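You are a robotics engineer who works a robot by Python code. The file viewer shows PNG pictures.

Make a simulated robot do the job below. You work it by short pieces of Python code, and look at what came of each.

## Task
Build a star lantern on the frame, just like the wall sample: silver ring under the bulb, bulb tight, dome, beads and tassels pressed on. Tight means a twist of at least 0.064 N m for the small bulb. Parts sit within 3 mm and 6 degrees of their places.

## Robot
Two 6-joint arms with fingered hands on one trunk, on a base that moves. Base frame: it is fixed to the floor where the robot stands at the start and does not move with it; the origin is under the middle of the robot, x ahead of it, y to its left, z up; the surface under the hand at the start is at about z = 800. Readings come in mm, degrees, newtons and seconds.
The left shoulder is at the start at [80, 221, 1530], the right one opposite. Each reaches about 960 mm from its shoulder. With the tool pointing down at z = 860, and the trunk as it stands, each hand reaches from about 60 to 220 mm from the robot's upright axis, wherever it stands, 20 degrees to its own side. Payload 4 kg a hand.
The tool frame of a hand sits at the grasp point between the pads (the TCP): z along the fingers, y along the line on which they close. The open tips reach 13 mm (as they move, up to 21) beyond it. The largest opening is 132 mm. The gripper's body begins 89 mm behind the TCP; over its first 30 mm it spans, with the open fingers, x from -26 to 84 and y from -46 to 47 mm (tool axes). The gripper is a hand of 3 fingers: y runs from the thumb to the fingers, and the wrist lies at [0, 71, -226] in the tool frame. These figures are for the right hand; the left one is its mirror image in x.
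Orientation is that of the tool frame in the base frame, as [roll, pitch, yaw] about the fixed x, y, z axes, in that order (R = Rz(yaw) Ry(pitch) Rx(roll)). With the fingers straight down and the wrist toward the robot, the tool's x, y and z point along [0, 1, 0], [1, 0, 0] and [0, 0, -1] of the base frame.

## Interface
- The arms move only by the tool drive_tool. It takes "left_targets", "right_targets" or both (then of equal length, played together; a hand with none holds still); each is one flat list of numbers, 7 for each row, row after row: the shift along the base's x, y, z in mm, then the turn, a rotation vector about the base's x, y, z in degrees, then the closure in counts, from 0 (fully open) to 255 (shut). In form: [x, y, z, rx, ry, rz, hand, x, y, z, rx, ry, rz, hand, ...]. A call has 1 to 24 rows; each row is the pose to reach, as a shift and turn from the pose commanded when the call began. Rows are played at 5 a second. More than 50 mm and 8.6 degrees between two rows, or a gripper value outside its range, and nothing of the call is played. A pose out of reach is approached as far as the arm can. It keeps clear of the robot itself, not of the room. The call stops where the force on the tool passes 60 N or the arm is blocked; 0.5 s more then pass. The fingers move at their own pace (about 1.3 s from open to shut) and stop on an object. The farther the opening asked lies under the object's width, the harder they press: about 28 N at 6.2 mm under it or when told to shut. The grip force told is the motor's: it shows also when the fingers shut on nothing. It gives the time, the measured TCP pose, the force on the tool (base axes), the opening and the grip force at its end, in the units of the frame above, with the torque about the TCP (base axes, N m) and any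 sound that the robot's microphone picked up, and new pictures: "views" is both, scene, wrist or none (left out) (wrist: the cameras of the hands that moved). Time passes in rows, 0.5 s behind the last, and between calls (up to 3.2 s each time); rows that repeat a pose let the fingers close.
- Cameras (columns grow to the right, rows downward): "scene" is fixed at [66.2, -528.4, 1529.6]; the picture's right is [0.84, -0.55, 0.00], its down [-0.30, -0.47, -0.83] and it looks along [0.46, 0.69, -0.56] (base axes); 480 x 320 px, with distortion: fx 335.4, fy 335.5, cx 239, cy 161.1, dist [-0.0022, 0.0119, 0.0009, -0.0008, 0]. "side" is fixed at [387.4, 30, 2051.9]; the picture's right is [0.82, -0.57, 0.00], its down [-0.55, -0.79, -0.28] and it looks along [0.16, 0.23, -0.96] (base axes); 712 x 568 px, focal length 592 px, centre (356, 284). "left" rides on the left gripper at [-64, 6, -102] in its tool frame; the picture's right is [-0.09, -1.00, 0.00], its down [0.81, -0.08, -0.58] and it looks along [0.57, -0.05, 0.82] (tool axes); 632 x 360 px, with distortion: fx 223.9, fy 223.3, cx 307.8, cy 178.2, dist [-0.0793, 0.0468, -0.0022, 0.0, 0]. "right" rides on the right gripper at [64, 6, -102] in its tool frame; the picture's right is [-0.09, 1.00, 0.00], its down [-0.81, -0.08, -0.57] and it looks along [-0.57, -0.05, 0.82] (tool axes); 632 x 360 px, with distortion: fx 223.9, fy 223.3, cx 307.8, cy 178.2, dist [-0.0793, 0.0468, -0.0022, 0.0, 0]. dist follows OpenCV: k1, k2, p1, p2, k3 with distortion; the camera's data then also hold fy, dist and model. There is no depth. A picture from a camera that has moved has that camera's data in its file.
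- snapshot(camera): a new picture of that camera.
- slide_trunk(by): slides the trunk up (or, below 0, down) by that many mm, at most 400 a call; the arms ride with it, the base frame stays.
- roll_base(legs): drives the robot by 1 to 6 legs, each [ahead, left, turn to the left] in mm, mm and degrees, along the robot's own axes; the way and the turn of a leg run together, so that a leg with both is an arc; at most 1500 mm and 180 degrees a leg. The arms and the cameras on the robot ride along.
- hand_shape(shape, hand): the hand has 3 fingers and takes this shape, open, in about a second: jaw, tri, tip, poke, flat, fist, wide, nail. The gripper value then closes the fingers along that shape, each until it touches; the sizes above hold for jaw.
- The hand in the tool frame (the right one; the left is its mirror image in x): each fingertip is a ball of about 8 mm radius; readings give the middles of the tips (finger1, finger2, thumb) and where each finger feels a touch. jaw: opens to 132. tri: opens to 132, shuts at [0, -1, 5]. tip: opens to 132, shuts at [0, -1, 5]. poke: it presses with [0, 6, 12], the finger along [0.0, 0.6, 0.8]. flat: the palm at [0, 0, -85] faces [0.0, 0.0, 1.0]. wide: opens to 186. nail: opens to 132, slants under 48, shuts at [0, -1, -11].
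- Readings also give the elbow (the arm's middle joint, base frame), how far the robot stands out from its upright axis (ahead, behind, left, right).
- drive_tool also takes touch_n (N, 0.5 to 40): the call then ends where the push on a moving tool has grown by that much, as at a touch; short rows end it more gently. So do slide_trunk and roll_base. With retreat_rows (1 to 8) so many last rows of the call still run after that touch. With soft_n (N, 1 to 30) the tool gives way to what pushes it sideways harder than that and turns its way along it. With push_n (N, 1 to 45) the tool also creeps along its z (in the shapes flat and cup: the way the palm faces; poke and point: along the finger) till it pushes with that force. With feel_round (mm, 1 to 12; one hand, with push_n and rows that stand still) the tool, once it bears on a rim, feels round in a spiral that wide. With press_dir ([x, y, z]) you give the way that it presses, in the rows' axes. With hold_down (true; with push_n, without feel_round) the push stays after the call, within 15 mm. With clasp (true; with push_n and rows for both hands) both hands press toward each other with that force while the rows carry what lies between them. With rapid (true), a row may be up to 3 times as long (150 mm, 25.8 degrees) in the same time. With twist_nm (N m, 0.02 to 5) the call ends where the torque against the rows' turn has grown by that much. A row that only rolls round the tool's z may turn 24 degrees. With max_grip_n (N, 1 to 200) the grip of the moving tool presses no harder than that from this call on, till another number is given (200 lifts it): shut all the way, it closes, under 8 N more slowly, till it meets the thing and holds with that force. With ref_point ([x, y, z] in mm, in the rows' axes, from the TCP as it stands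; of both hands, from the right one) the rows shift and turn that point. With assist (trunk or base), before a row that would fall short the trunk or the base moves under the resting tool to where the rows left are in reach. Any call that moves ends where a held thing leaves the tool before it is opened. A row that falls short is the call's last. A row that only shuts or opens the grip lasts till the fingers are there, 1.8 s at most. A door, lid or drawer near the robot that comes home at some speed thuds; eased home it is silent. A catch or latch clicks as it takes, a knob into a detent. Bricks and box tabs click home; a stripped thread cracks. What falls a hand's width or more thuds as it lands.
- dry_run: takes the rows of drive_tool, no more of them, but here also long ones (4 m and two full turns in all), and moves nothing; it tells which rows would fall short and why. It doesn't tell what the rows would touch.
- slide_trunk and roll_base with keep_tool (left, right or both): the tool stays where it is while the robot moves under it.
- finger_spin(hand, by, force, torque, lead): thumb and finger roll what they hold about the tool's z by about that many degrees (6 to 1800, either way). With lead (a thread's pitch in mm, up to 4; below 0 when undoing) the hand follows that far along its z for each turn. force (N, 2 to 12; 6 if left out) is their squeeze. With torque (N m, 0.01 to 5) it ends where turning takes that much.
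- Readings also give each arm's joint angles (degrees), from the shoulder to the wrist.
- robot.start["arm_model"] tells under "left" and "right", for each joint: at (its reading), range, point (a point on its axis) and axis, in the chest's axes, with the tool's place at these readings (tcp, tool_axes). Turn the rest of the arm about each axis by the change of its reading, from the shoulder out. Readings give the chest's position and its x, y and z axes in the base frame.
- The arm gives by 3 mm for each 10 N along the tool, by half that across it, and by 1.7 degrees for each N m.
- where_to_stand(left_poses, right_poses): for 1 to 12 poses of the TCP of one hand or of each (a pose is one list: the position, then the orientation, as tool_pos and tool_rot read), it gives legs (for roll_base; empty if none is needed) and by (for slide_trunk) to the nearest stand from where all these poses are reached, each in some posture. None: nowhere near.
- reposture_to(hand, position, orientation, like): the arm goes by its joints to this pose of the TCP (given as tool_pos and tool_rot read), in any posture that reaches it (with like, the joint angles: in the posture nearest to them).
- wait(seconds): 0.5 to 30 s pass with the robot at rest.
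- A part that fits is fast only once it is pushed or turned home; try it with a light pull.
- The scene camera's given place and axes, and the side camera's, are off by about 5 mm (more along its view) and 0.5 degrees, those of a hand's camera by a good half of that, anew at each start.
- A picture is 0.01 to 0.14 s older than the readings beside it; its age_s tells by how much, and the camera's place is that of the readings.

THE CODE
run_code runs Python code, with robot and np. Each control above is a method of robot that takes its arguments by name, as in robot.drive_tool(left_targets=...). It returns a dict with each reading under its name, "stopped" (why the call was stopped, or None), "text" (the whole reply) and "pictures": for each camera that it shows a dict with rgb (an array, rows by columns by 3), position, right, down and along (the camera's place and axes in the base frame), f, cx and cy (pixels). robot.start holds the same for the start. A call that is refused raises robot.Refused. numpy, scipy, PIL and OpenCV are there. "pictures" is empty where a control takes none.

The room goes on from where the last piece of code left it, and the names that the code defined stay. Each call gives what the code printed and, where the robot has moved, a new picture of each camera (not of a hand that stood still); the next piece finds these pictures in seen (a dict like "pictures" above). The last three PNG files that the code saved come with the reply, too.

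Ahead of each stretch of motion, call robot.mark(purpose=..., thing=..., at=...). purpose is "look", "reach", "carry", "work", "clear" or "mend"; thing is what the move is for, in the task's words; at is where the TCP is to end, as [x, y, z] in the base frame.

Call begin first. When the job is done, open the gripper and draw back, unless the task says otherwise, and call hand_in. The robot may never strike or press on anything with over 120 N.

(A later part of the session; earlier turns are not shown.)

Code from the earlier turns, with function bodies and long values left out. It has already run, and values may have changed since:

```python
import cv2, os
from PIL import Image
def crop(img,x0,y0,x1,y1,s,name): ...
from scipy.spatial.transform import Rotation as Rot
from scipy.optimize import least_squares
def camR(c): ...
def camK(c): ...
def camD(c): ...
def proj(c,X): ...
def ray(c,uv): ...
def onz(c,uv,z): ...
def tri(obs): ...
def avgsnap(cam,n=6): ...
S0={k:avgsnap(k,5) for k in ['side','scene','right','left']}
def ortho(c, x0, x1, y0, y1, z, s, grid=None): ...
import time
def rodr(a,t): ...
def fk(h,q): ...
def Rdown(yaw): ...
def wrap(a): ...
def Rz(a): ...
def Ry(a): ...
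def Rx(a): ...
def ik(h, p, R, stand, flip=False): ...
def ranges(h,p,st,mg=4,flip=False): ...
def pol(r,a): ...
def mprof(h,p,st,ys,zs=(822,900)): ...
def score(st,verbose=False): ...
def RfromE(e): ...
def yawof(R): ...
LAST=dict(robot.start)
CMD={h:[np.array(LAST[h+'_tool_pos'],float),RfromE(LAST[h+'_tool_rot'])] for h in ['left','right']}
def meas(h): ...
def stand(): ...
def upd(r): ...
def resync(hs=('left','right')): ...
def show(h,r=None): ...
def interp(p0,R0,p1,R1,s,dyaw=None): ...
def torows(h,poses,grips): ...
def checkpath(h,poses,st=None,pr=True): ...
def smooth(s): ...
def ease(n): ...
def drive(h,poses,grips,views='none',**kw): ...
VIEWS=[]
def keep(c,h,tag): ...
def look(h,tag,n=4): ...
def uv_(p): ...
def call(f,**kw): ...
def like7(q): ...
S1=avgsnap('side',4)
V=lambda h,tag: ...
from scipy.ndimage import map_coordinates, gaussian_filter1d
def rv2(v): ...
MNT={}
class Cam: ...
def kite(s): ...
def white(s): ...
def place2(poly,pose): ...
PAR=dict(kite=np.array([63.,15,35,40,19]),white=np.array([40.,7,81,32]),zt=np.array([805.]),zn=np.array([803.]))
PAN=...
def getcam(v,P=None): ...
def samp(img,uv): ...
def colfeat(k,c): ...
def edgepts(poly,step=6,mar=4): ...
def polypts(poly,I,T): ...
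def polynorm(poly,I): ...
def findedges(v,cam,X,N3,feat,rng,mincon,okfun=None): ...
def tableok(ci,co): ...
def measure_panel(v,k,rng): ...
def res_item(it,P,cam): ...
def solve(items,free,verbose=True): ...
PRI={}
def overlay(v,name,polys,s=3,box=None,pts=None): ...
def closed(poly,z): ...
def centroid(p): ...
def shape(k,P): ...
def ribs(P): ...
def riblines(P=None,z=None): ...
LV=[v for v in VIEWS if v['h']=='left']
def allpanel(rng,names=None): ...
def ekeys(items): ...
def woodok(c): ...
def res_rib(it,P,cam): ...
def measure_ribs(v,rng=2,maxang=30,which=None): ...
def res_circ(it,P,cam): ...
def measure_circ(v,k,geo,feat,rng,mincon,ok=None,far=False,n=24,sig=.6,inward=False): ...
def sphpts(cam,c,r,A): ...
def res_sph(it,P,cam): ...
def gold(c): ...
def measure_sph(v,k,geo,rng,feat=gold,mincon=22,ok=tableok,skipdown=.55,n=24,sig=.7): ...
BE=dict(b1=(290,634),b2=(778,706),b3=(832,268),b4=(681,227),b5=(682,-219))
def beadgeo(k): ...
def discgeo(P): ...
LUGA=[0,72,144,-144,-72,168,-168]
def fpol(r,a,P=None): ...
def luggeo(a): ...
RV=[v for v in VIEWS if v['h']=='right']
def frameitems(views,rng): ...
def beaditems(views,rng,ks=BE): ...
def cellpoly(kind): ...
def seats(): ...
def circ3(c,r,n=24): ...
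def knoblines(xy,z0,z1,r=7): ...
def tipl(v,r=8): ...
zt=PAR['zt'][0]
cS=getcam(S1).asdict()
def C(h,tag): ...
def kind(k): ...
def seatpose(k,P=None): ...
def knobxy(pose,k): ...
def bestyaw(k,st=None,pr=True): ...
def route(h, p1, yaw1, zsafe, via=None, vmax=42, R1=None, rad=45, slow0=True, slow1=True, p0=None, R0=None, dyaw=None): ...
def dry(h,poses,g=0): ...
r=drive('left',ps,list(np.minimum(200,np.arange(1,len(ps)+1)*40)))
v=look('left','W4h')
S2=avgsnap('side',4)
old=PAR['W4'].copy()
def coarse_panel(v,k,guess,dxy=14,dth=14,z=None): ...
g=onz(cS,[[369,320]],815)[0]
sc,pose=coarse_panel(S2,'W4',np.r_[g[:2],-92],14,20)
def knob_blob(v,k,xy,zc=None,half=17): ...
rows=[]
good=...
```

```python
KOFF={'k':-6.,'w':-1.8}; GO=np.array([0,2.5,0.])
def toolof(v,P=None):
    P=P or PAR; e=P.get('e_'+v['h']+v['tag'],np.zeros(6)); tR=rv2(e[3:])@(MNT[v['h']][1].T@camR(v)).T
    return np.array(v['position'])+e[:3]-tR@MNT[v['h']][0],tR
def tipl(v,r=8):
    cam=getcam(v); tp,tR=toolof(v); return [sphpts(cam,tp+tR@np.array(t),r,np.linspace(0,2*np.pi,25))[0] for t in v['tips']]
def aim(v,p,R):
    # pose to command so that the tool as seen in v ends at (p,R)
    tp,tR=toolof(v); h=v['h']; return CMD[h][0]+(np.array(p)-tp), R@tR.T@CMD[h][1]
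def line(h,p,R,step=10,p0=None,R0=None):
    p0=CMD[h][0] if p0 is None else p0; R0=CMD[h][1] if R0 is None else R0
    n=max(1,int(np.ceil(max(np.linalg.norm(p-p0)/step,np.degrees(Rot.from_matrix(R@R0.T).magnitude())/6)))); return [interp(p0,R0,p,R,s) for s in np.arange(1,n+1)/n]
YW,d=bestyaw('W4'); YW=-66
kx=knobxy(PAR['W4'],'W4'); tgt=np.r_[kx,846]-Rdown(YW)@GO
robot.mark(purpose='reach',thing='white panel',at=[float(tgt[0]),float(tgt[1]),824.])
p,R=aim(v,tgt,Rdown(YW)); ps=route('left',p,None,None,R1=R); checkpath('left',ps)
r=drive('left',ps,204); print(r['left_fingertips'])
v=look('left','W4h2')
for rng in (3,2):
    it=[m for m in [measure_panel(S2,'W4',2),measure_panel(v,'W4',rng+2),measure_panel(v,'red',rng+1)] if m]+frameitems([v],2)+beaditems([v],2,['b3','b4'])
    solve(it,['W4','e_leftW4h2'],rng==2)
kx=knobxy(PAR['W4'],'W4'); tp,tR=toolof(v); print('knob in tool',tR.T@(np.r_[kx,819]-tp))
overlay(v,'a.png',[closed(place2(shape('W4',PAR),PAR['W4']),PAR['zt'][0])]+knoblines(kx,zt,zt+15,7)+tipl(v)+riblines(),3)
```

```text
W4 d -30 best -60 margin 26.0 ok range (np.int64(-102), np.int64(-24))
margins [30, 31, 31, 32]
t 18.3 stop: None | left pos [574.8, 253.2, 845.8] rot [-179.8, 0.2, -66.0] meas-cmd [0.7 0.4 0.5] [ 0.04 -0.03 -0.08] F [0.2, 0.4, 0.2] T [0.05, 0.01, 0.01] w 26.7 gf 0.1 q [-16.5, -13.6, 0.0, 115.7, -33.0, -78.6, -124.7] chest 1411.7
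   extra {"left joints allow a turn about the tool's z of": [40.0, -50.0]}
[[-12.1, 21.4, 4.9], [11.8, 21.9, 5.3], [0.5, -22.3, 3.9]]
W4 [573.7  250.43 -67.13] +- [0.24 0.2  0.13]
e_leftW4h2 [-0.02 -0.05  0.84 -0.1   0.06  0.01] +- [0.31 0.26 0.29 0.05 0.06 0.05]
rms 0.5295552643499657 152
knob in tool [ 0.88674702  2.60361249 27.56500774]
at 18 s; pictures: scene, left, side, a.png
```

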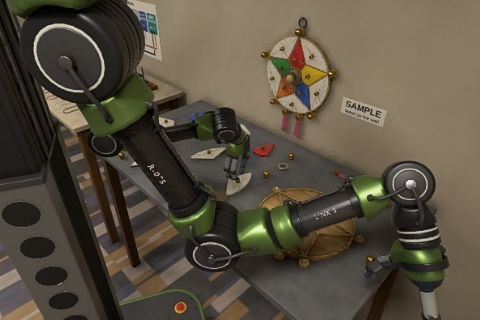

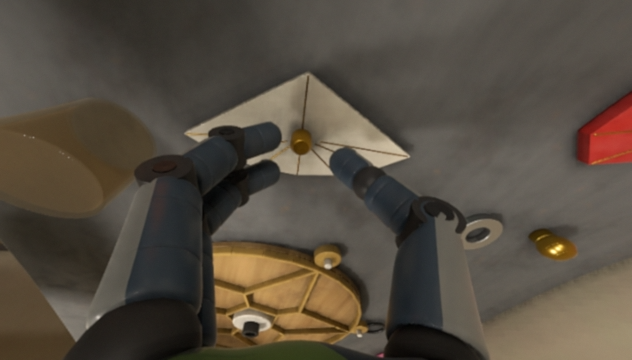

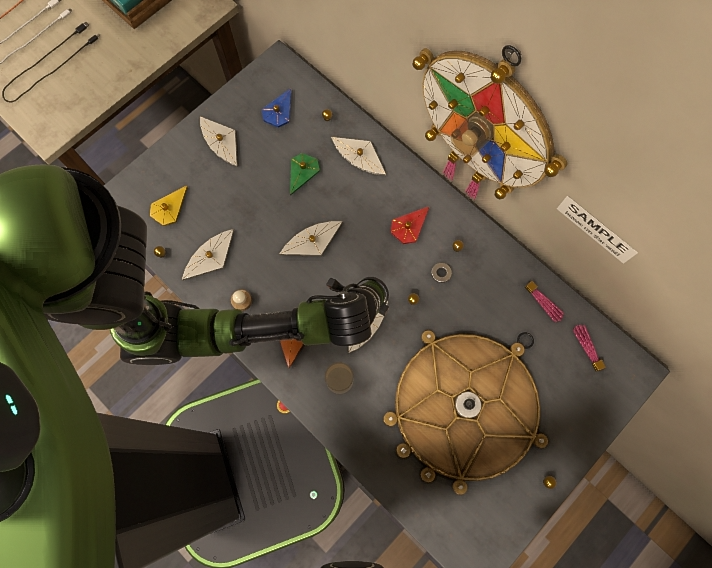

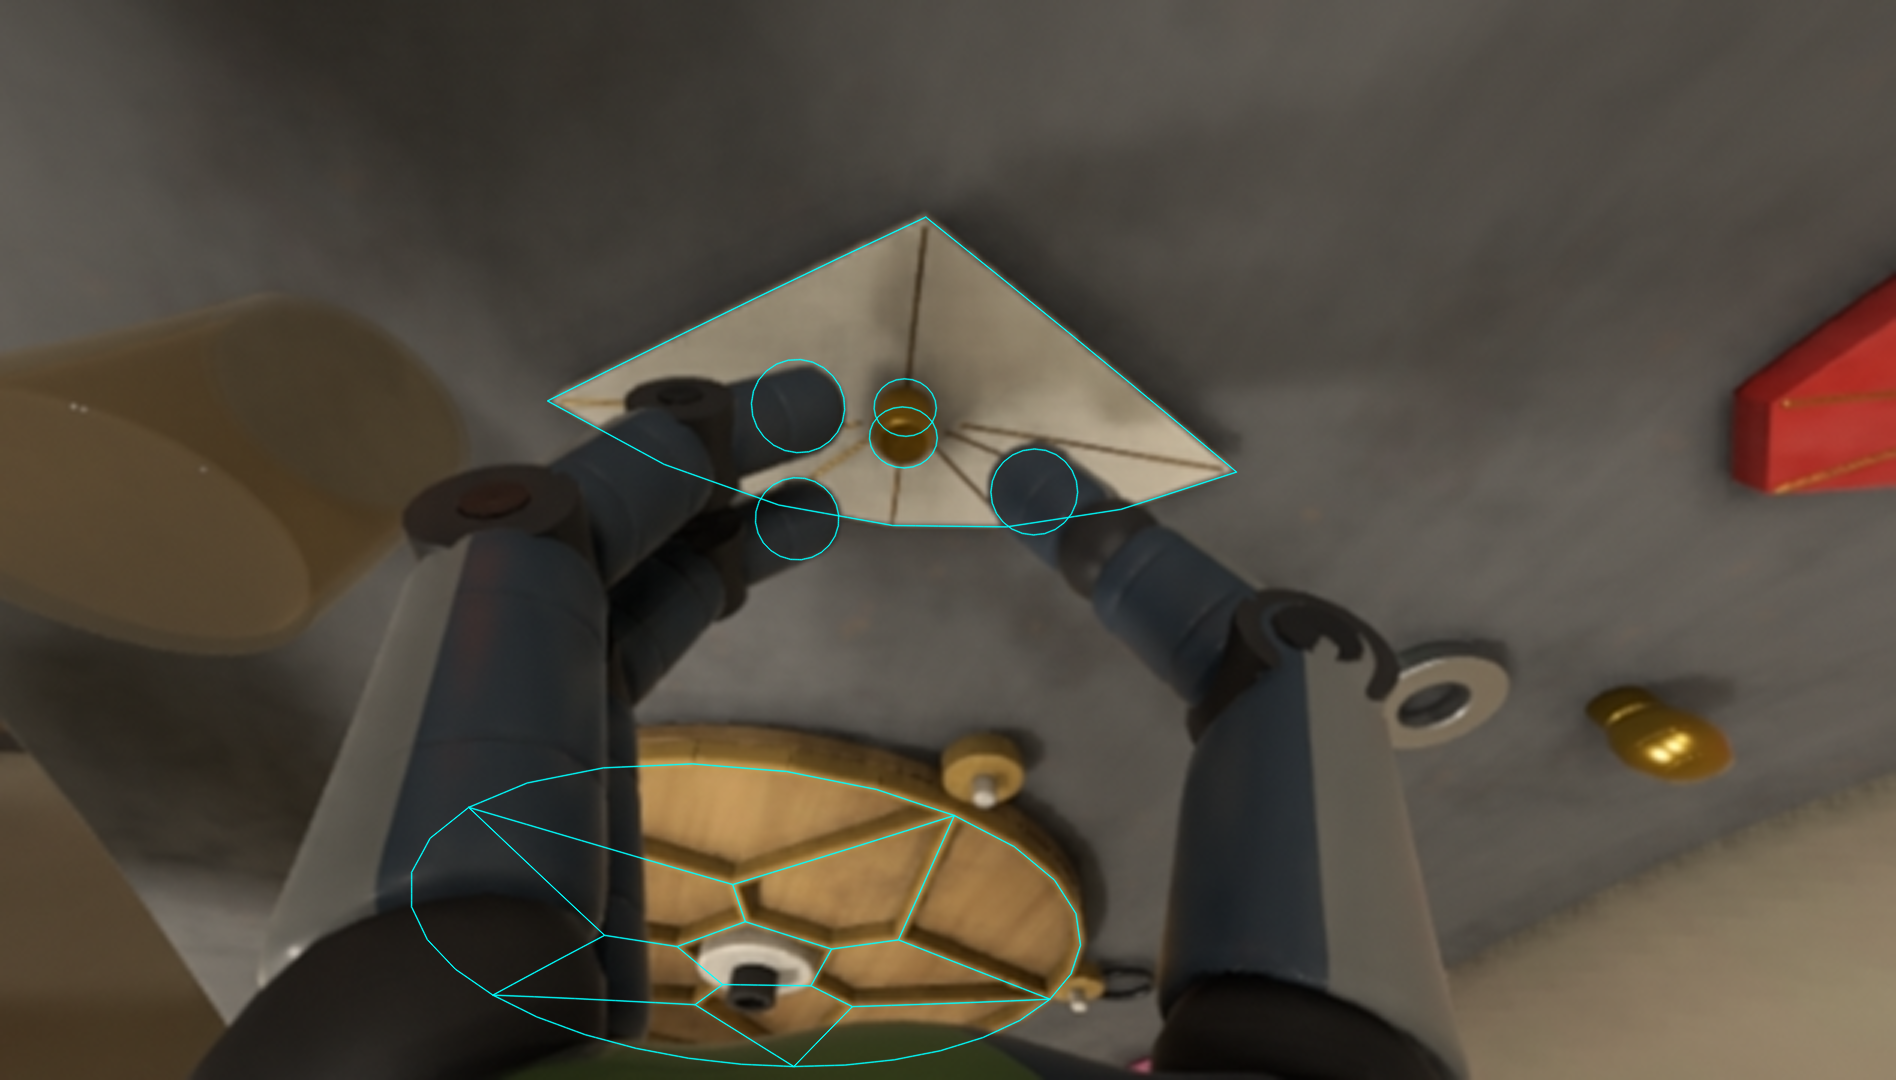

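```python
p,R=aim(v,np.r_[kx,824.3]-Rdown(YW)@GO,Rdown(YW))
r=drive('left',line('left',p,R,8),204,touch_n=3)
if not r['stopped']:
    r=drive('left',[tuple(CMD['left'])],255,max_grip_n=12); print(r['text'])
v=look('left','W4g')
overlay(v,'a.png',[closed(place2(shape('W4',PAR),PAR['W4']),PAR['zt'][0])]+knoblines(kx,zt,zt+15,7)+tipl(v),5,(160,60,460,260))
```

```text
t 19.6 stop: None | left pos [576.8, 253.3, 826.0] rot [-179.8, 0.1, -66.0] meas-cmd [2.4 1.3 3. ] [ 0.14 -0.09 -0.17] F [0.4, -1.4, 2.4] T [-0.01, 0.01, 0.02] w 26.7 gf 0.0 q [-16.6, -13.6, 0.0, 112.2, -33.4, -75.8, -122.7] chest 1411.8
   extra {'left_touch': [None, [6.8, 20.5, 14.1], [1.5, -23.2, 14.7]], "left joints allow a turn about the tool's z of": [40.0, -60.0]}
t 20.4 stop: None | left pos [577.1, 253.7, 826.2] rot [-179.7, 0.1, -66.0] meas-cmd [2.7 1.7 3.2] [ 0.18 -0.18 -0.17] F [0.9, 1.3, 3.7] T [-0.01, -0.04, 0.01] w 10.8 gf 0.1 q [-16.6, -13.6, 0.0, 112.3, -33.5, -75.7, -122.6] chest 1411.8
   extra {'left_mean force': [0.84, 0.02, 2.97], 'left_touch': [[-5.6, 11.0, 11.7], None, [1.7, -15.2, 14.6]], 'right_mean force': [-0.08, -0.09, 0.31], "left joints allow a turn about the tool's z of": [40.0, -60.0]}
t: 20.4
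left_tool_pos: [577.1, 253.7, 826.2]
left_tool_rot: [-179.7, 0.1, -66.0]
left_wrist_force: [0.9, 1.3, 3.7]
left_mean force: [0.84, 0.02, 2.97]
left_ft_torque: [-0.01, -0.04, 0.01]
left_grip_width: 10.8
left_grasp_force: 0.1
left_shape: tri
left_fingertips: [[-11.3, 14.0, 5.5], [12.1, 13.5, 4.9], [0.4, -15.5, 4.2]]
left_touch: [[-5.6, 11.0, 11.7], -, [1.7, -15.2, 14.6]]
left_joint angles: [-16.6, -13.6, 0.0, 112.3, -33.5, -75.7, -122.6]
left_elbow: [217.2, 401.4, 1038.8]
right_tool_pos: [510.2, -384.4, 969.3]
right_tool_rot: [179.9, -0.2, 164.6]
right_wrist_force: [1.0, -0.5, 0.1]
right_mean force: [-0.08, -0.09, 0.31]
right_ft_torque: [0.0, 0.02, -0.04]
right_grip_width: 131.6
right_grasp_force: 0.1
right_shape: jaw
right_fingertips: [[11.2, 74.4, 5.0], [-11.5, 74.9, 4.7], [0.0, -75.3, 3.5]]
right_joint angles: [19.8, 17.6, 0.0, 101.4, -38.0, -100.7, -123.1]
right_elbow: [265.9, -133.3, 1065.1]
left joints allow a turn about the tool's z of: [40.0, -60.0]
trunk travel left (down, up): [-663.0, 177.0]
robot x, y, heading: [124.9, 186.3, -15.1]
stands out: [575.0, 290.0, 309.0, 537.0]
chest position: [128.2, 183.9, 1411.8]
chest axes: [[0.9654, -0.2607, -0.0017], [0.2607, 0.9654, 0.0006], [0.0015, -0.001, 1.0]]
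at 20 s; pictures: scene, left, side, a.png
```

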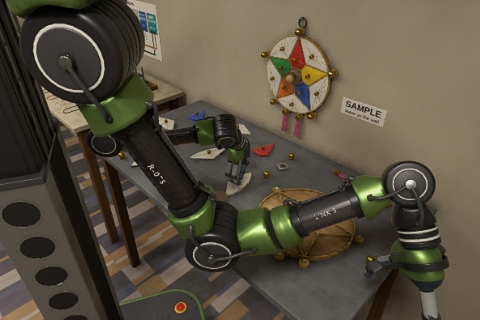

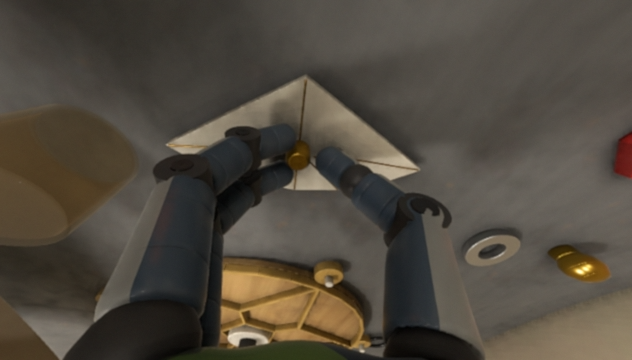

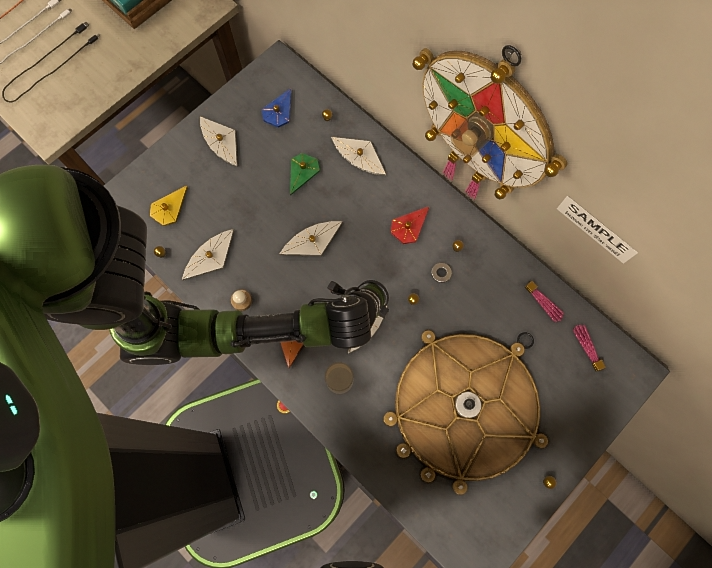

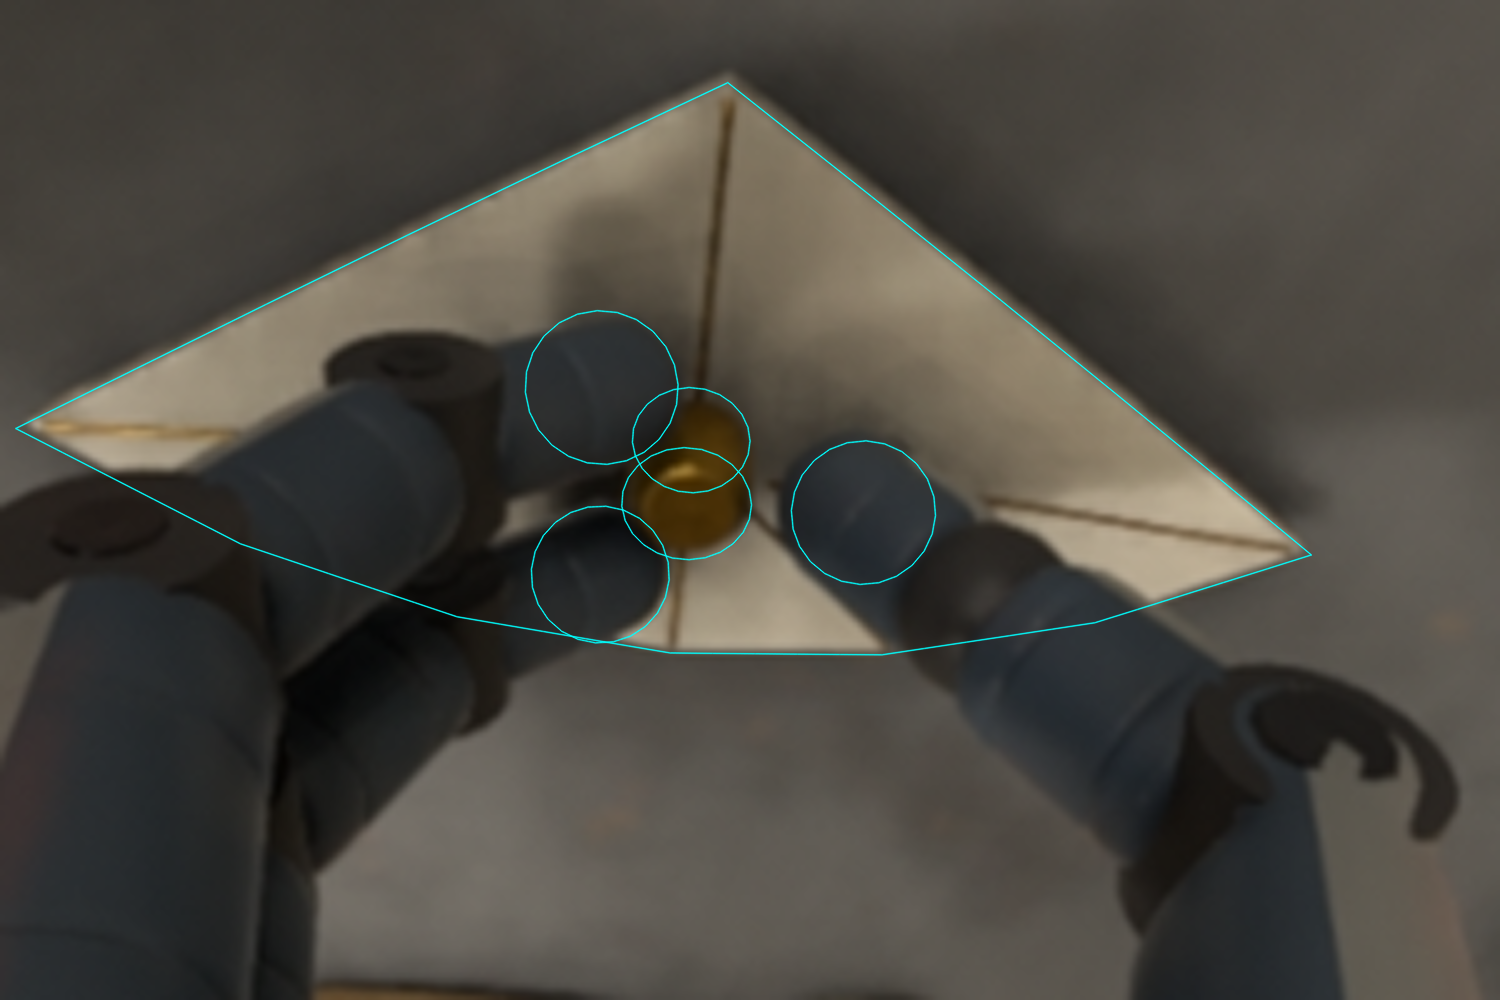

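```python
for vv in VIEWS[-3:]: print(vv['tag'],vv['tp'],np.round(toolof(vv)[0],1))
print(CMD['left'][0])
p=CMD['left'][0]+[0,0,2.]; r=drive('left',[(p,CMD['left'][1])]*2,255); print(r['left_fingertips'])
v=look('left','W4g2'); print(np.round(toolof(v)[0],1))
overlay(v,'a.png',[closed(place2(shape('W4',PAR),PAR['W4']),PAR['zt'][0])]+knoblines(kx,zt,zt+15,7)+tipl(v),5,(160,60,460,260))
```

```text
W4h [592.6 301.6 855.6] [592.2 303.  856.7]
W4h2 [574.8 253.2 845.8] [575.  253.9 846.6]
W4g [577.1 253.7 826.2] [577.  253.4 825.8]
[574.40507933 252.0289052  822.98021619]
t 21.4 stop: None | left pos [575.1, 252.5, 823.7] rot [-179.9, 0.1, -66.0] meas-cmd [ 0.7  0.5 -1.3] [ 0.1   0.   -0.17] F [-0.6, -0.4, 0.2] T [0.0, 0.0, 0.02] w 7.2 gf 11.9 q [-16.7, -13.7, 0.0, 112.3, -33.3, -75.9, -122.7] chest 1411.7
   extra {'left_touch': [[-6.0, 8.2, 5.9], [6.2, 6.9, 5.1], [0.1, -3.0, 3.8]], "left joints allow a turn about the tool's z of": [40.0, -60.0]}
[[-11.9, 10.1, 4.3], [11.6, 9.5, 4.4], [-0.2, -8.6, 3.0]]
[576.3 251.5 826.2]
at 21 s; pictures: scene, left, side, a.png
```

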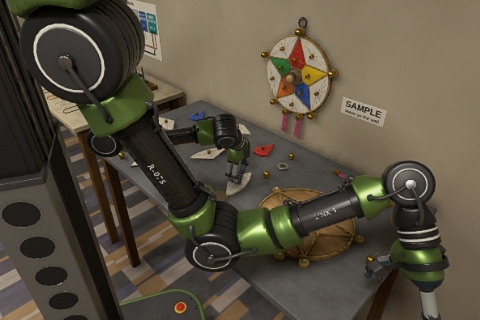

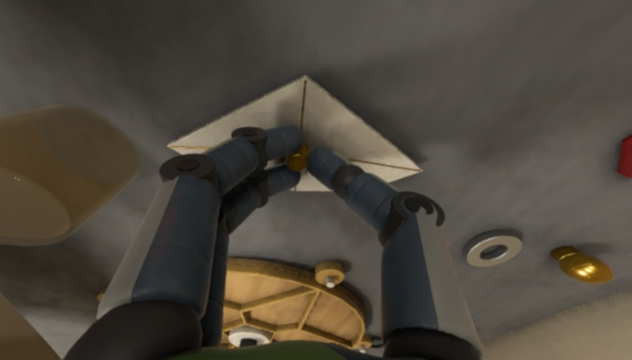

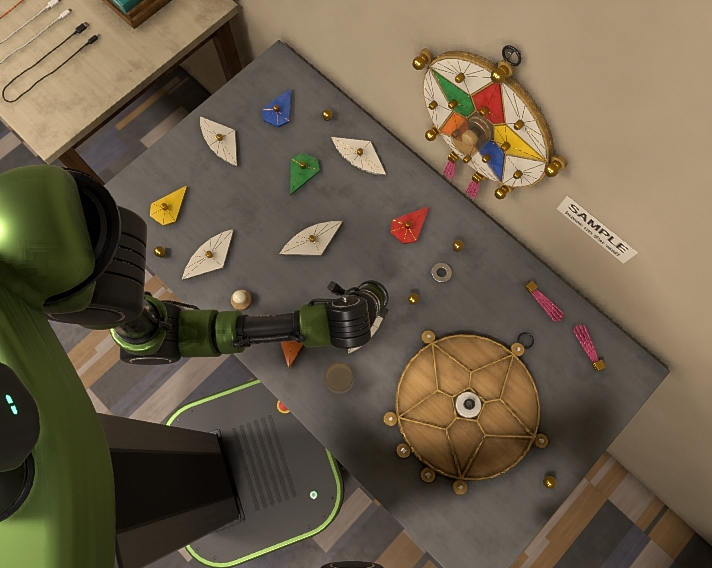

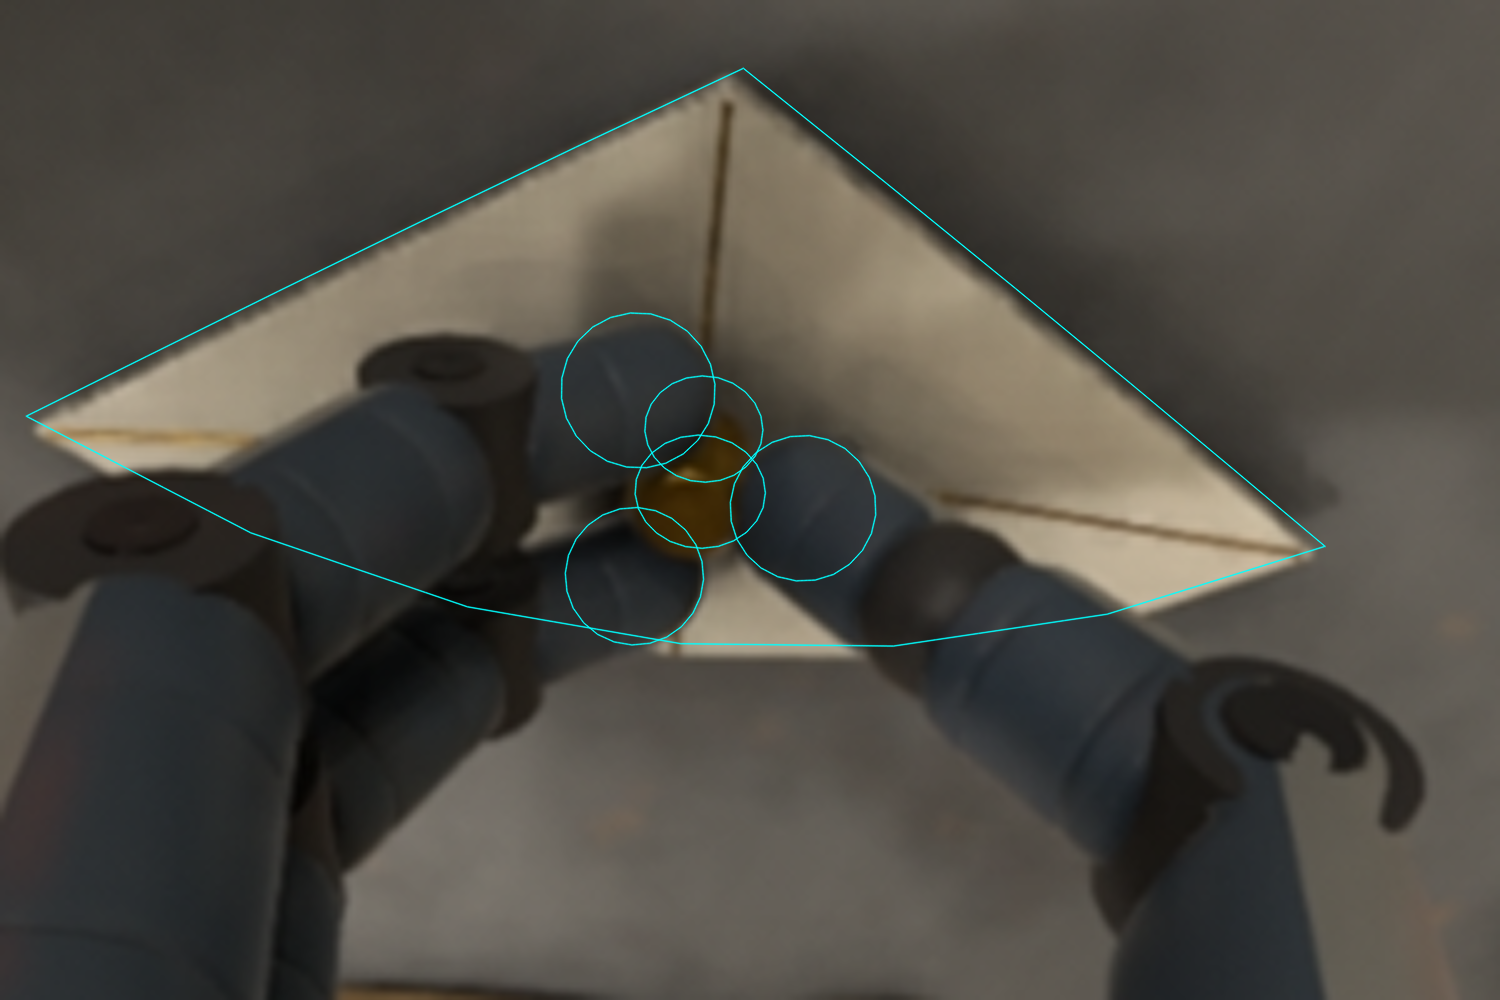

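```python
def fuse(c):
    if c.get('fused'): return c
    h=c['h']; R1=camR(c); R2=MNT[h][1]@c['tR'].T; R=Rot.from_matrix([R1,R2]).mean().as_matrix()
    c['position']=.5*(np.array(c['position'])+c['tp']+c['tR']@MNT[h][0]); c['right'],c['down'],c['along']=R; c['fused']=True; return c
for vv in VIEWS: fuse(vv)
def keep(c,h,tag):
    c=dict(c); c['h']=h; c['tp'],c['tR']=meas(h); c['tag']=tag; c['tips']=LAST[h+'_fingertips']; c['cmd']=(CMD[h][0].copy(),CMD[h][1].copy()); fuse(c); VIEWS.append(c); PAR['e_'+h+tag]=np.zeros(6); return c
def fingermask(v,grow=0):
    # bluish or dark finger parts, plus capsules along the fingers
    cam=getcam(v); tp,tR=toolof(v); H,W=v['rgb'].shape[:2]; m=np.zeros((H,W),np.uint8)
    for t in v['tips']:
        t=np.array(t); s=np.sign(t[1]); o=abs(t[1])
        dy=np.interp(o,[9,22,75],[22,19,6]); kn=np.array([t[0],s*np.interp(o,[9,22,75],[52,58,82]),np.interp(o,[9,22,75],[-30,-34,-42])])
        chain=[(t,10.),(t+[0,s*dy,-np.sqrt(23**2-dy**2)],13.5),(kn,16.),(np.array([t[0],s*36,-85]),17.)]
        for (a,ra),(b,rb) in zip(chain[:-1],chain[1:]):
            for f in np.linspace(0,1,7):
                c=tp+tR@(a+(b-a)*f); rr=ra+(rb-ra)*f+grow
                if (c-cam.p)@cam.R[2]<rr+3: continue
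                u=cam.proj(sphpts(cam,c,rr,np.linspace(0,2*np.pi,16))[0])
                if np.abs(u).max()<3000: cv2.fillConvexPoly(m,cv2.convexHull(np.round(u).astype(np.int32)),1)
    m[335:]=1; return m
def unmasked(it):
    if it is None or it['v']['h'] not in('left','right'): return it
    v=it['v']
    if 'mask' not in v: v['mask']=fingermask(v)
    u=np.round(it['uv']).astype(int); ok=v['mask'][np.clip(u[:,1],0,359),np.clip(u[:,0],0,631)]==0
    if ok.sum()<5: return None
    n=len(ok); return {k:(x[ok] if isinstance(x,np.ndarray) and len(x)==n else x) for k,x in it.items()}
PAR['al']=np.array([.2,.3])
def measure_panel(v,k,rng,pk=None,ok=tableok,mincon=None,zk='zt'):
    pk=pk or k; cam=getcam(v); poly=place2(shape(k,PAR),PAR[pk]); I,T=edgepts(poly,5); X2=polypts(poly,I,T); N=polynorm(poly,I); N3=np.c_[N,np.zeros(len(N))]
    z=PAR[pk][3] if len(PAR[pk])>3 else PAR[zk][0]
    X=np.c_[X2,np.full(len(X2),z)]
    e=findedges(v,cam,X,N3,lambda c:colfeat(k,c),rng,mincon or (30 if k[0]=='W' else 20),ok)
    if len(e)<8: return None
    i=e[:,0].astype(int); w=((cam.proj(X[i]-[0,0,8])-cam.proj(X[i]))*e[:,3:5]).sum(1); w=np.maximum(w,0); w_=np.where(w<2.5,w,np.maximum(0,5-w))
    return unmasked(dict(v=v,k=k,pk=pk,I=I[i],T=T[i],w=w_,sig=np.where(w>.5,1.,.55),uv=e[:,1:3],n=e[:,3:5],type='pan',fn=res_pan))
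def res_pan(it,P,cam):
    q=P[it['pk']]; poly=place2(shape(it['k'],P),q); X=np.c_[polypts(poly,it['I'],it['T']),np.full(len(it['I']),q[3] if len(q)>3 else P['zt'][0])]
    return (((cam.proj(X)-it['uv'])*it['n']).sum(1)+it['w']*P['al'][int(it['k'][0]!='W')])/it['sig']
EPRI=np.array([.75,.75,.75,.1,.1,.1])
def solve(items,free,verbose=True):
    items=[i for i in items if i]; free=list(free)
    for k in ekeys(items): PAR.setdefault(k,np.zeros(6))
    sz=[len(PAR[k]) for k in free]; off=np.r_[0,np.cumsum(sz)]
    def rob(q): return np.sign(q)*np.sqrt(2*np.log1p(q*q/2+1e-18))
    def prior(k,x):
        if k.startswith('e_'): return x/EPRI
        if k in('cam_left','cam_right'): return x/[2.5,2.5,2.5,.35,.35,.35]
        if k in('cam_side','cam_scene'): return x/[5,5,9,.6,.6,.6]
        if k in PRI: return (x-PRI[k][0])/PRI[k][1]
        return np.zeros(0)
    class Spy(dict):
        def __getitem__(s,k): s.used.add(k); return dict.__getitem__(s,k)
        def get(s,k,d=None): s.used.add(k); return dict.get(s,k,d)
    deps=[]
    for it in items:
        sp=Spy(PAR); sp.used=set(); res_item(it,sp,getcam(it['v'],sp)); deps.append(sp.used)
    lam=1e-4
    def full(P): return [rob(res_item(it,P,getcam(it['v'],P))) for it in items]+[prior(k,P[k]) for k in free]
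    P=dict(PAR); R=full(P); cost=sum((r**2).sum() for r in R)
    for itn in range(25):
        ro=np.r_[0,np.cumsum([len(r) for r in R])]; J=np.zeros((ro[-1],off[-1]))
        for i,k in enumerate(free):
            for j in range(sz[i]):
                Q=dict(P); Q[k]=P[k].copy(); Q[k][j]+=1e-3; cams={}
                for a,it in enumerate(items):
                    if k in deps[a]:
                        if id(it['v']) not in cams: cams[id(it['v'])]=getcam(it['v'],Q)
                        J[ro[a]:ro[a+1],off[i]+j]=(rob(res_item(it,Q,cams[id(it['v'])]))-R[a])/1e-3
                a=len(items)+i; J[ro[a]:ro[a+1],off[i]+j]=(prior(k,Q[k])-R[a])/1e-3
        r=np.concatenate(R); Hh=J.T@J
        for _ in range(8):
            dx=-np.linalg.solve(Hh+lam*np.diag(np.diag(Hh))*.01+1e-6*np.eye(len(Hh)),J.T@r); Q=dict(P)
            for i,k in enumerate(free): Q[k]=P[k]+dx[off[i]:off[i+1]]
            R2=full(Q); c2=sum((x**2).sum() for x in R2)
            if c2<=cost: break
            lam*=20
        else: break
        done=cost-c2<.01; P,R,cost=Q,R2,c2; lam/=10
        if done: break
    sd=np.sqrt(np.diag(np.linalg.pinv(Hh)))
    for i,k in enumerate(free):
        PAR[k]=P[k].copy()
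        if verbose is True or (verbose and k in verbose): print(k,np.round(P[k],2),'+-',np.round(sd[off[i]:off[i+1]],2))
    if verbose: print('rms %.2f n %d'%(np.sqrt(cost/len(r)),len(r)))
def frameitems(views,rng):
    it=[]
    for v in views:
        it.append(measure_ribs(v,rng)); it.append(measure_circ(v,'disc',discgeo,lambda c:c[...,2],rng,50,far=8))
        for a in LUGA[:5]: it.append(measure_circ(v,'lug',luggeo(a),gold,rng,25,tableok,far=8,n=16))
    return [j for j in map(unmasked,it) if j]
def beaditems(views,rng,ks=BE): return [m for v in views for k in ks for m in [unmasked(measure_sph(v,k,beadgeo(k),rng))] if m]
PAR['W4old']=old.copy(); PAR['W4g2']=PAR['W4'].copy()
late=[V('left',t) for t in('W4h','W4h2','W4g')]; vg=V('left','W4g2')
early=[S1,S0['scene']]+LV
t0=time.time()
for rng in (3,1.5):
    items=[measure_panel(vv if not(vv is S1 and k in('orange','W5')) else S0['side'],k,rng,pk='W4old' if k=='W4' else k) for vv in early for k in PAN]
    items+=[measure_panel(vv,k,rng) for vv in late+[S2] for k in('W4','red','orange')]+[measure_panel(vg,'W4',rng+1,pk='W4g2'),measure_panel(vg,'red',rng)]
    items+=frameitems(early+RV+late+[vg],min(rng,2))+beaditems(early+RV+late+[vg],min(rng,2)); items=[i for i in items if i]
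    GLOB=['kite','white','zt','al','frame','fgeo','zr','disc','lug','bead','cam_left','cam_right','cam_side','cam_scene']
    solve(items,list(PAN)+['W4old','W4g2']+list(BE)+GLOB+ekeys(items),rng<2)
BASEITEMS=items; print(time.time()-t0); seats()
im=overlay(vg,None,[closed(place2(shape('W4',PAR),PAR['W4g2']),PAR['zt'][0])]+riblines(),3,pts=np.concatenate([i['uv'] for i in items if i['v'] is vg]))
mk=cv2.resize(vg['mask'],None,fx=3,fy=3,interpolation=0); cs,_=cv2.findContours(mk,0,2); cv2.drawContours(im,cs,-1,(255,255,0),1); Image.fromarray(im).save('a.png')
```

```text
red [778.63 375.14  10.36] +- [0.61 0.58 0.14]
yellow [354.07 725.18  19.63] +- [0.81 0.77 0.38]
blue [697.27 795.09  30.15] +- [0.86 0.86 0.28]
orange [ 422.2   311.21 -129.62] +- [0.5  0.51 0.22]
green [ 656.83  628.45 -148.64] +- [0.67 0.65 0.3 ]
W1 [ 790.22  587.28 -162.05] +- [0.71 0.72 0.2 ]
W2 [541.08 806.6  181.5 ] +- [0.79 0.84 0.18]
W3 [580.64 472.36  84.34] +- [0.55 0.51 0.15]
W4 [573.27 250.47 -67.15] +- [0.49 0.51 0.16]
W5 [372.04 571.09 103.47] +- [0.67 0.63 0.23]
W4old [591.74 302.99 -82.79] +- [0.5  0.49 0.14]
W4g2 [572.78 249.6  -66.84] +- [0.63 0.65 0.31]
b1 [286.18 639.25] +- [0.79 0.77]
b2 [784.76 714.32] +- [0.87 0.83]
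b3 [837.34 273.04] +- [0.71 0.64]
b4 [683.58 230.48] +- [0.55 0.57]
b5 [ 682.05 -227.59] +- [0.84 0.81]
kite [68.   16.71 36.99 40.21 19.61] +- [1.75 1.74 0.12 1.74 0.26]
white [42.16  5.28 81.06 30.29] +- [1.74 1.73 0.21 1.73]
zt [809.09] +- [1.75]
al [0.17 0.34] +- [0.05 0.05]
frame [641.19 -15.14  11.07] +- [0.61 0.61 0.08]
fgeo [146.03  67.9   36.44] +- [0.2  0.19 0.21]
zr [816.28] +- [1.75]
disc [821.96  25.78] +- [1.78 0.15]
lug [161.75 811.    13.91] +- [0.3  1.78 0.16]
bead [816.11  10.91] +- [1.76 0.08]
cam_left [ 2.12  1.89 -0.1  -0.06 -0.04  0.27] +- [0.53 1.12 1.42 0.07 0.07 0.07]
cam_right [ 1.23 -0.16  1.39 -0.05 -0.19  0.03] +- [1.07 1.44 1.54 0.16 0.11 0.1 ]
cam_side [ 2.69 -0.73 -1.61 -0.09 -0.11 -0.  ] +- [2.19 2.02 1.99 0.09 0.09 0.07]
cam_scene [-0.02 -0.33 -0.25  0.35 -0.14  0.02] +- [1.77 1.88 1.73 0.06 0.08 0.06]
e_leftW4g [-0.44 -0.64 -0.19 -0.03  0.11  0.01] +- [0.41 0.4  0.44 0.09 0.07 0.06]
e_leftW4g2 [-0.05 -0.12 -0.17 -0.01 -0.01 -0.01] +- [0.5  0.52 0.45 0.09 0.08 0.08]
e_leftW4h [-0.15  0.88  0.22  0.05 -0.08  0.02] +- [0.42 0.38 0.4  0.06 0.07 0.05]
e_leftW4h2 [ 0.13  0.04  0.33 -0.03  0.04 -0.02] +- [0.41 0.39 0.43 0.07 0.07 0.06]
e_leftready [ 0.12  0.03 -0.46  0.04 -0.02  0.02] +- [0.49 0.47 0.46 0.05 0.07 0.05]
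e_leftrolled [-0.02  0.2  -0.33 -0.02  0.03 -0.02] +- [0.51 0.47 0.4  0.06 0.07 0.05]
e_leftslid [ 0.55 -0.11  0.55 -0.01 -0.01 -0.  ] +- [0.43 0.42 0.35 0.06 0.07 0.05]
e_leftstart [-0.16 -0.04  0.15 -0.03  0.05  0.05] +- [0.71 0.71 0.44 0.09 0.08 0.05]
e_rightready [ 0.03 -0.01  0.07  0.01 -0.01  0.  ] +- [0.68 0.7  0.7  0.08 0.09 0.09]
e_rightrolled [-0.15  0.04  0.22  0.01  0.02 -0.01] +- [0.66 0.67 0.67 0.08 0.09 0.08]
e_rightstart [ 0.12 -0.2  -0.41 -0.01 -0.    0.02] +- [0.7  0.71 0.68 0.09 0.09 0.08]
rms 0.29 n 3810
17.91616201400757
k radius 71.95583218390978 inset 2.497022419421407 gaps [2.48 2.69 2.29 2.69 2.48] cell centroid [72.73771496  0.        ]
w radius 113.06045878600713 inset 2.5825038667456357 gaps [2.58 2.57 2.58 2.59 2.59 2.58 2.57 2.58] cell centroid [113.14219845   0.        ]
at 21 s; pictures: a.png
```

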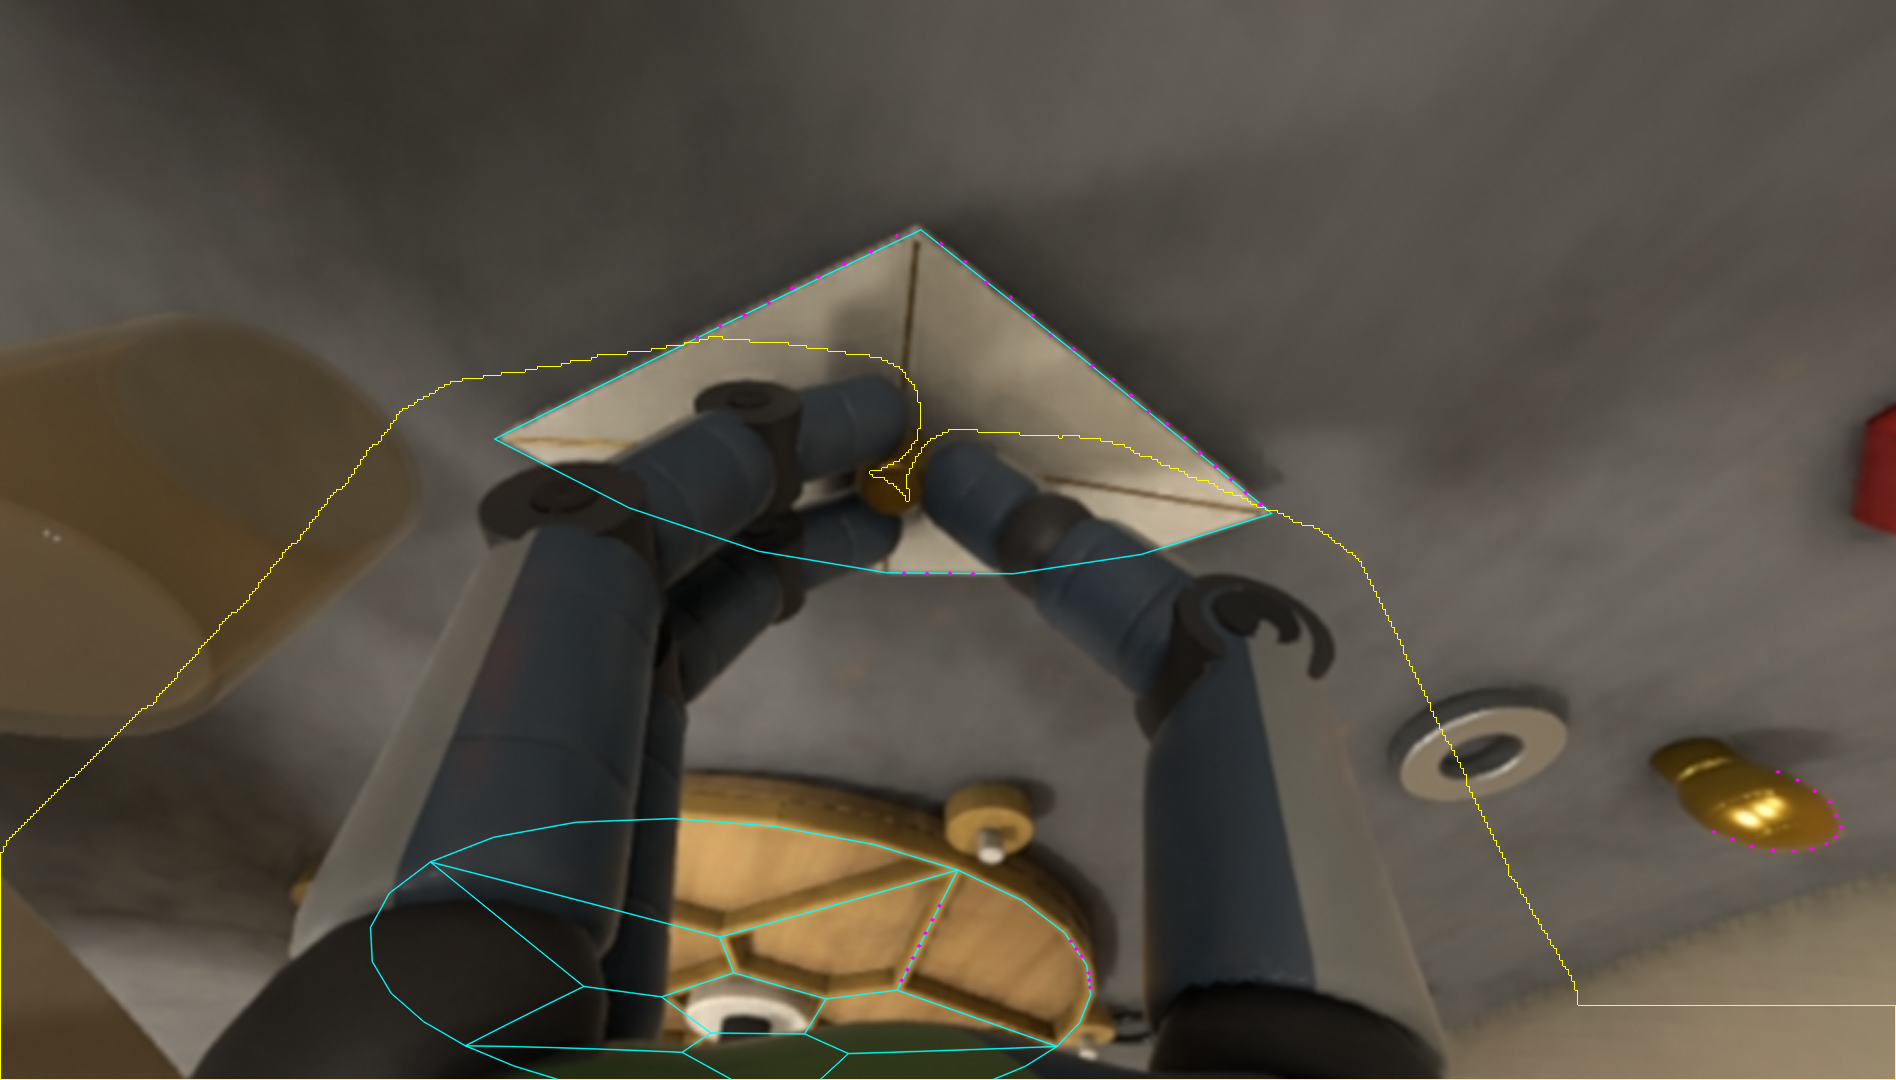

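```python
MASKP={7:[[(190,1080),(290,950),(300,910),(490,545),(478,505),(520,470),(600,462),(625,468),(700,420),(696,400),(730,382),(790,385),(805,395),(860,378),(900,385),(910,430),(900,470),(900,545),(805,590),(800,615),(745,645),(690,705),(680,1080)],
 [(922,480),(935,445),(975,440),(1030,490),(1080,505),(1100,520),(1200,578),(1260,575),(1330,620),(1335,680),(1450,1080),(1140,1080),(1150,740),(1135,700),(1040,610),(995,555),(930,510)]],
 27:[[(190,1080),(260,980),(258,950),(415,550),(402,515),(440,478),(530,465),(555,468),(630,420),(625,400),(660,378),(720,385),(800,365),(840,395),(840,430),(835,530),(750,585),(745,605),(690,650),(635,705),(645,1080)],
 [(990,490),(1005,450),(1050,440),(1105,495),(1150,510),(1165,530),(1265,590),(1320,590),(1395,640),(1402,700),(1475,1080),(1160,1080),(1195,745),(1188,705),(1100,615),(1060,560),(1000,520)]]}
oldmask=fingermask
def fingermask(v,grow=2):
    o=(v['tips'][0][1]+v['tips'][1][1])/2-v['tips'][2][1]
    if v['h']!='left' or o>60: return oldmask(v)
    m=np.zeros((360,632),np.uint8)
    for key in ([7] if o<24 else [27] if o>40 else [7,27]):
        for pl_ in MASKP[key]: cv2.fillPoly(m,[np.round(np.array(pl_)/3).astype(np.int32)],1)
    m[338:]=1; return cv2.dilate(m,np.ones((2*grow+1,2*grow+1),np.uint8))
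for vv in VIEWS: vv.pop('mask',None)
HELD={}
def inhand(k,vg,pk):
    tp,tR=toolof(vg); q=PAR[pk]; z=q[3] if len(q)>3 else PAR['zt'][0]
    HELD[k]=(tR.T@(np.r_[q[:2],z]-tp),tR.T@Rz(q[2])); print('in hand',np.round(HELD[k][0],2),'yaw rel',round(float(wrap(q[2]-yawof(tR))),2))
def fitgrasp(k,vg,others=()):
    pk=k+'g'; PAR[pk]=PAR[k].copy()
    for rng in (4,2,1.5):
        it=[measure_panel(vg,k,rng,pk=pk)]+[measure_panel(vg,o,2) for o in others]+frameitems([vg],2)+beaditems([vg],2)
        solve(it,[pk,'e_'+vg['h']+vg['tag']],rng==1.5)
    inhand(k,vg,pk); return it
it=fitgrasp('W4',vg,['red'])
def toolforseat(k,ztop):
    sp=seatpose(k); o,Rr=HELD[k]; R=Rz(sp[2])@Rr.T; return np.r_[sp[:2],ztop]-R@o,R
p,R=toolforseat('W4',PAR['zr'][0]+15); print(p,yawof(R))
robot.mark(purpose='carry',thing='white panel',at=[float(p[0]),float(p[1]),float(p[2]-15)])
p,R=aim(vg,p,R); ps=route('left',p,None,892,R1=R,rad=30); print(len(ps)); checkpath('left',ps); print(np.round([x[0] for x in ps]))
if dry('left',ps,255):
    r=drive('left',ps,255); print(r['left_fingertips'])
    v=look('left','W4p')
    def heldpoly(k,v,dz=0):
        tp,tR=toolof(v); o,Rr=HELD[k]; s=closed(shape(k,PAR),dz); return tp+(o+s@Rr.T)@tR.T
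    overlay(v,'a.png',[heldpoly('W4',v)]+riblines(),3)
```

```text
W4g [572.9  249.74 -66.85] +- [0.37 0.39 0.14]
e_leftW4g2 [-0.12  0.04  0.05 -0.01  0.02 -0.01] +- [0.42 0.44 0.28 0.09 0.06 0.08]
rms 0.49 n 82
in hand [ 1.06  3.39 15.88] yaw rel -0.83
[ 630.99072672 -126.71638833  847.17373636] -96.09868020877718
14
margins [33, 29, 28, 28, 28, 28, 29, 31, 33, 36, 40, 45, 48, 49]
[[ 574.  252.  839.]
 [ 574.  252.  867.]
 [ 579.  221.  890.]
 [ 585.  181.  892.]
 [ 591.  140.  892.]
 [ 597.  100.  892.]
 [ 603.   59.  892.]
 [ 609.   19.  892.]
 [ 615.  -22.  892.]
 [ 620.  -63.  892.]
 [ 626. -102.  888.]
 [ 630. -125.  872.]
 [ 630. -127.  856.]
 [ 630. -127.  847.]]
dry: every row is in reach
t 24.8 stop: None | left pos [629.7, -126.5, 847.2] rot [179.9, 0.2, -96.0] meas-cmd [-0.2  0.2  0. ] [ 0.21  0.14 -0.1 ] F [0.0, -0.1, 0.0] T [0.0, 0.0, 0.03] w 6.0 gf 11.9 q [-43.9, 32.8, 0.0, 56.6, -34.0, -66.8, -119.7] chest 1409.9
   extra {'left_touch': [[-6.7, 7.0, 4.9], [6.1, 7.5, 4.2], [0.4, -3.0, 3.7]], "left joints allow a turn about the tool's z of": [40.0, -50.0]}
[[-11.8, 9.9, 4.5], [11.6, 9.5, 4.4], [-0.2, -8.6, 3.0]]
at 25 s; pictures: scene, left, side, a.png
```

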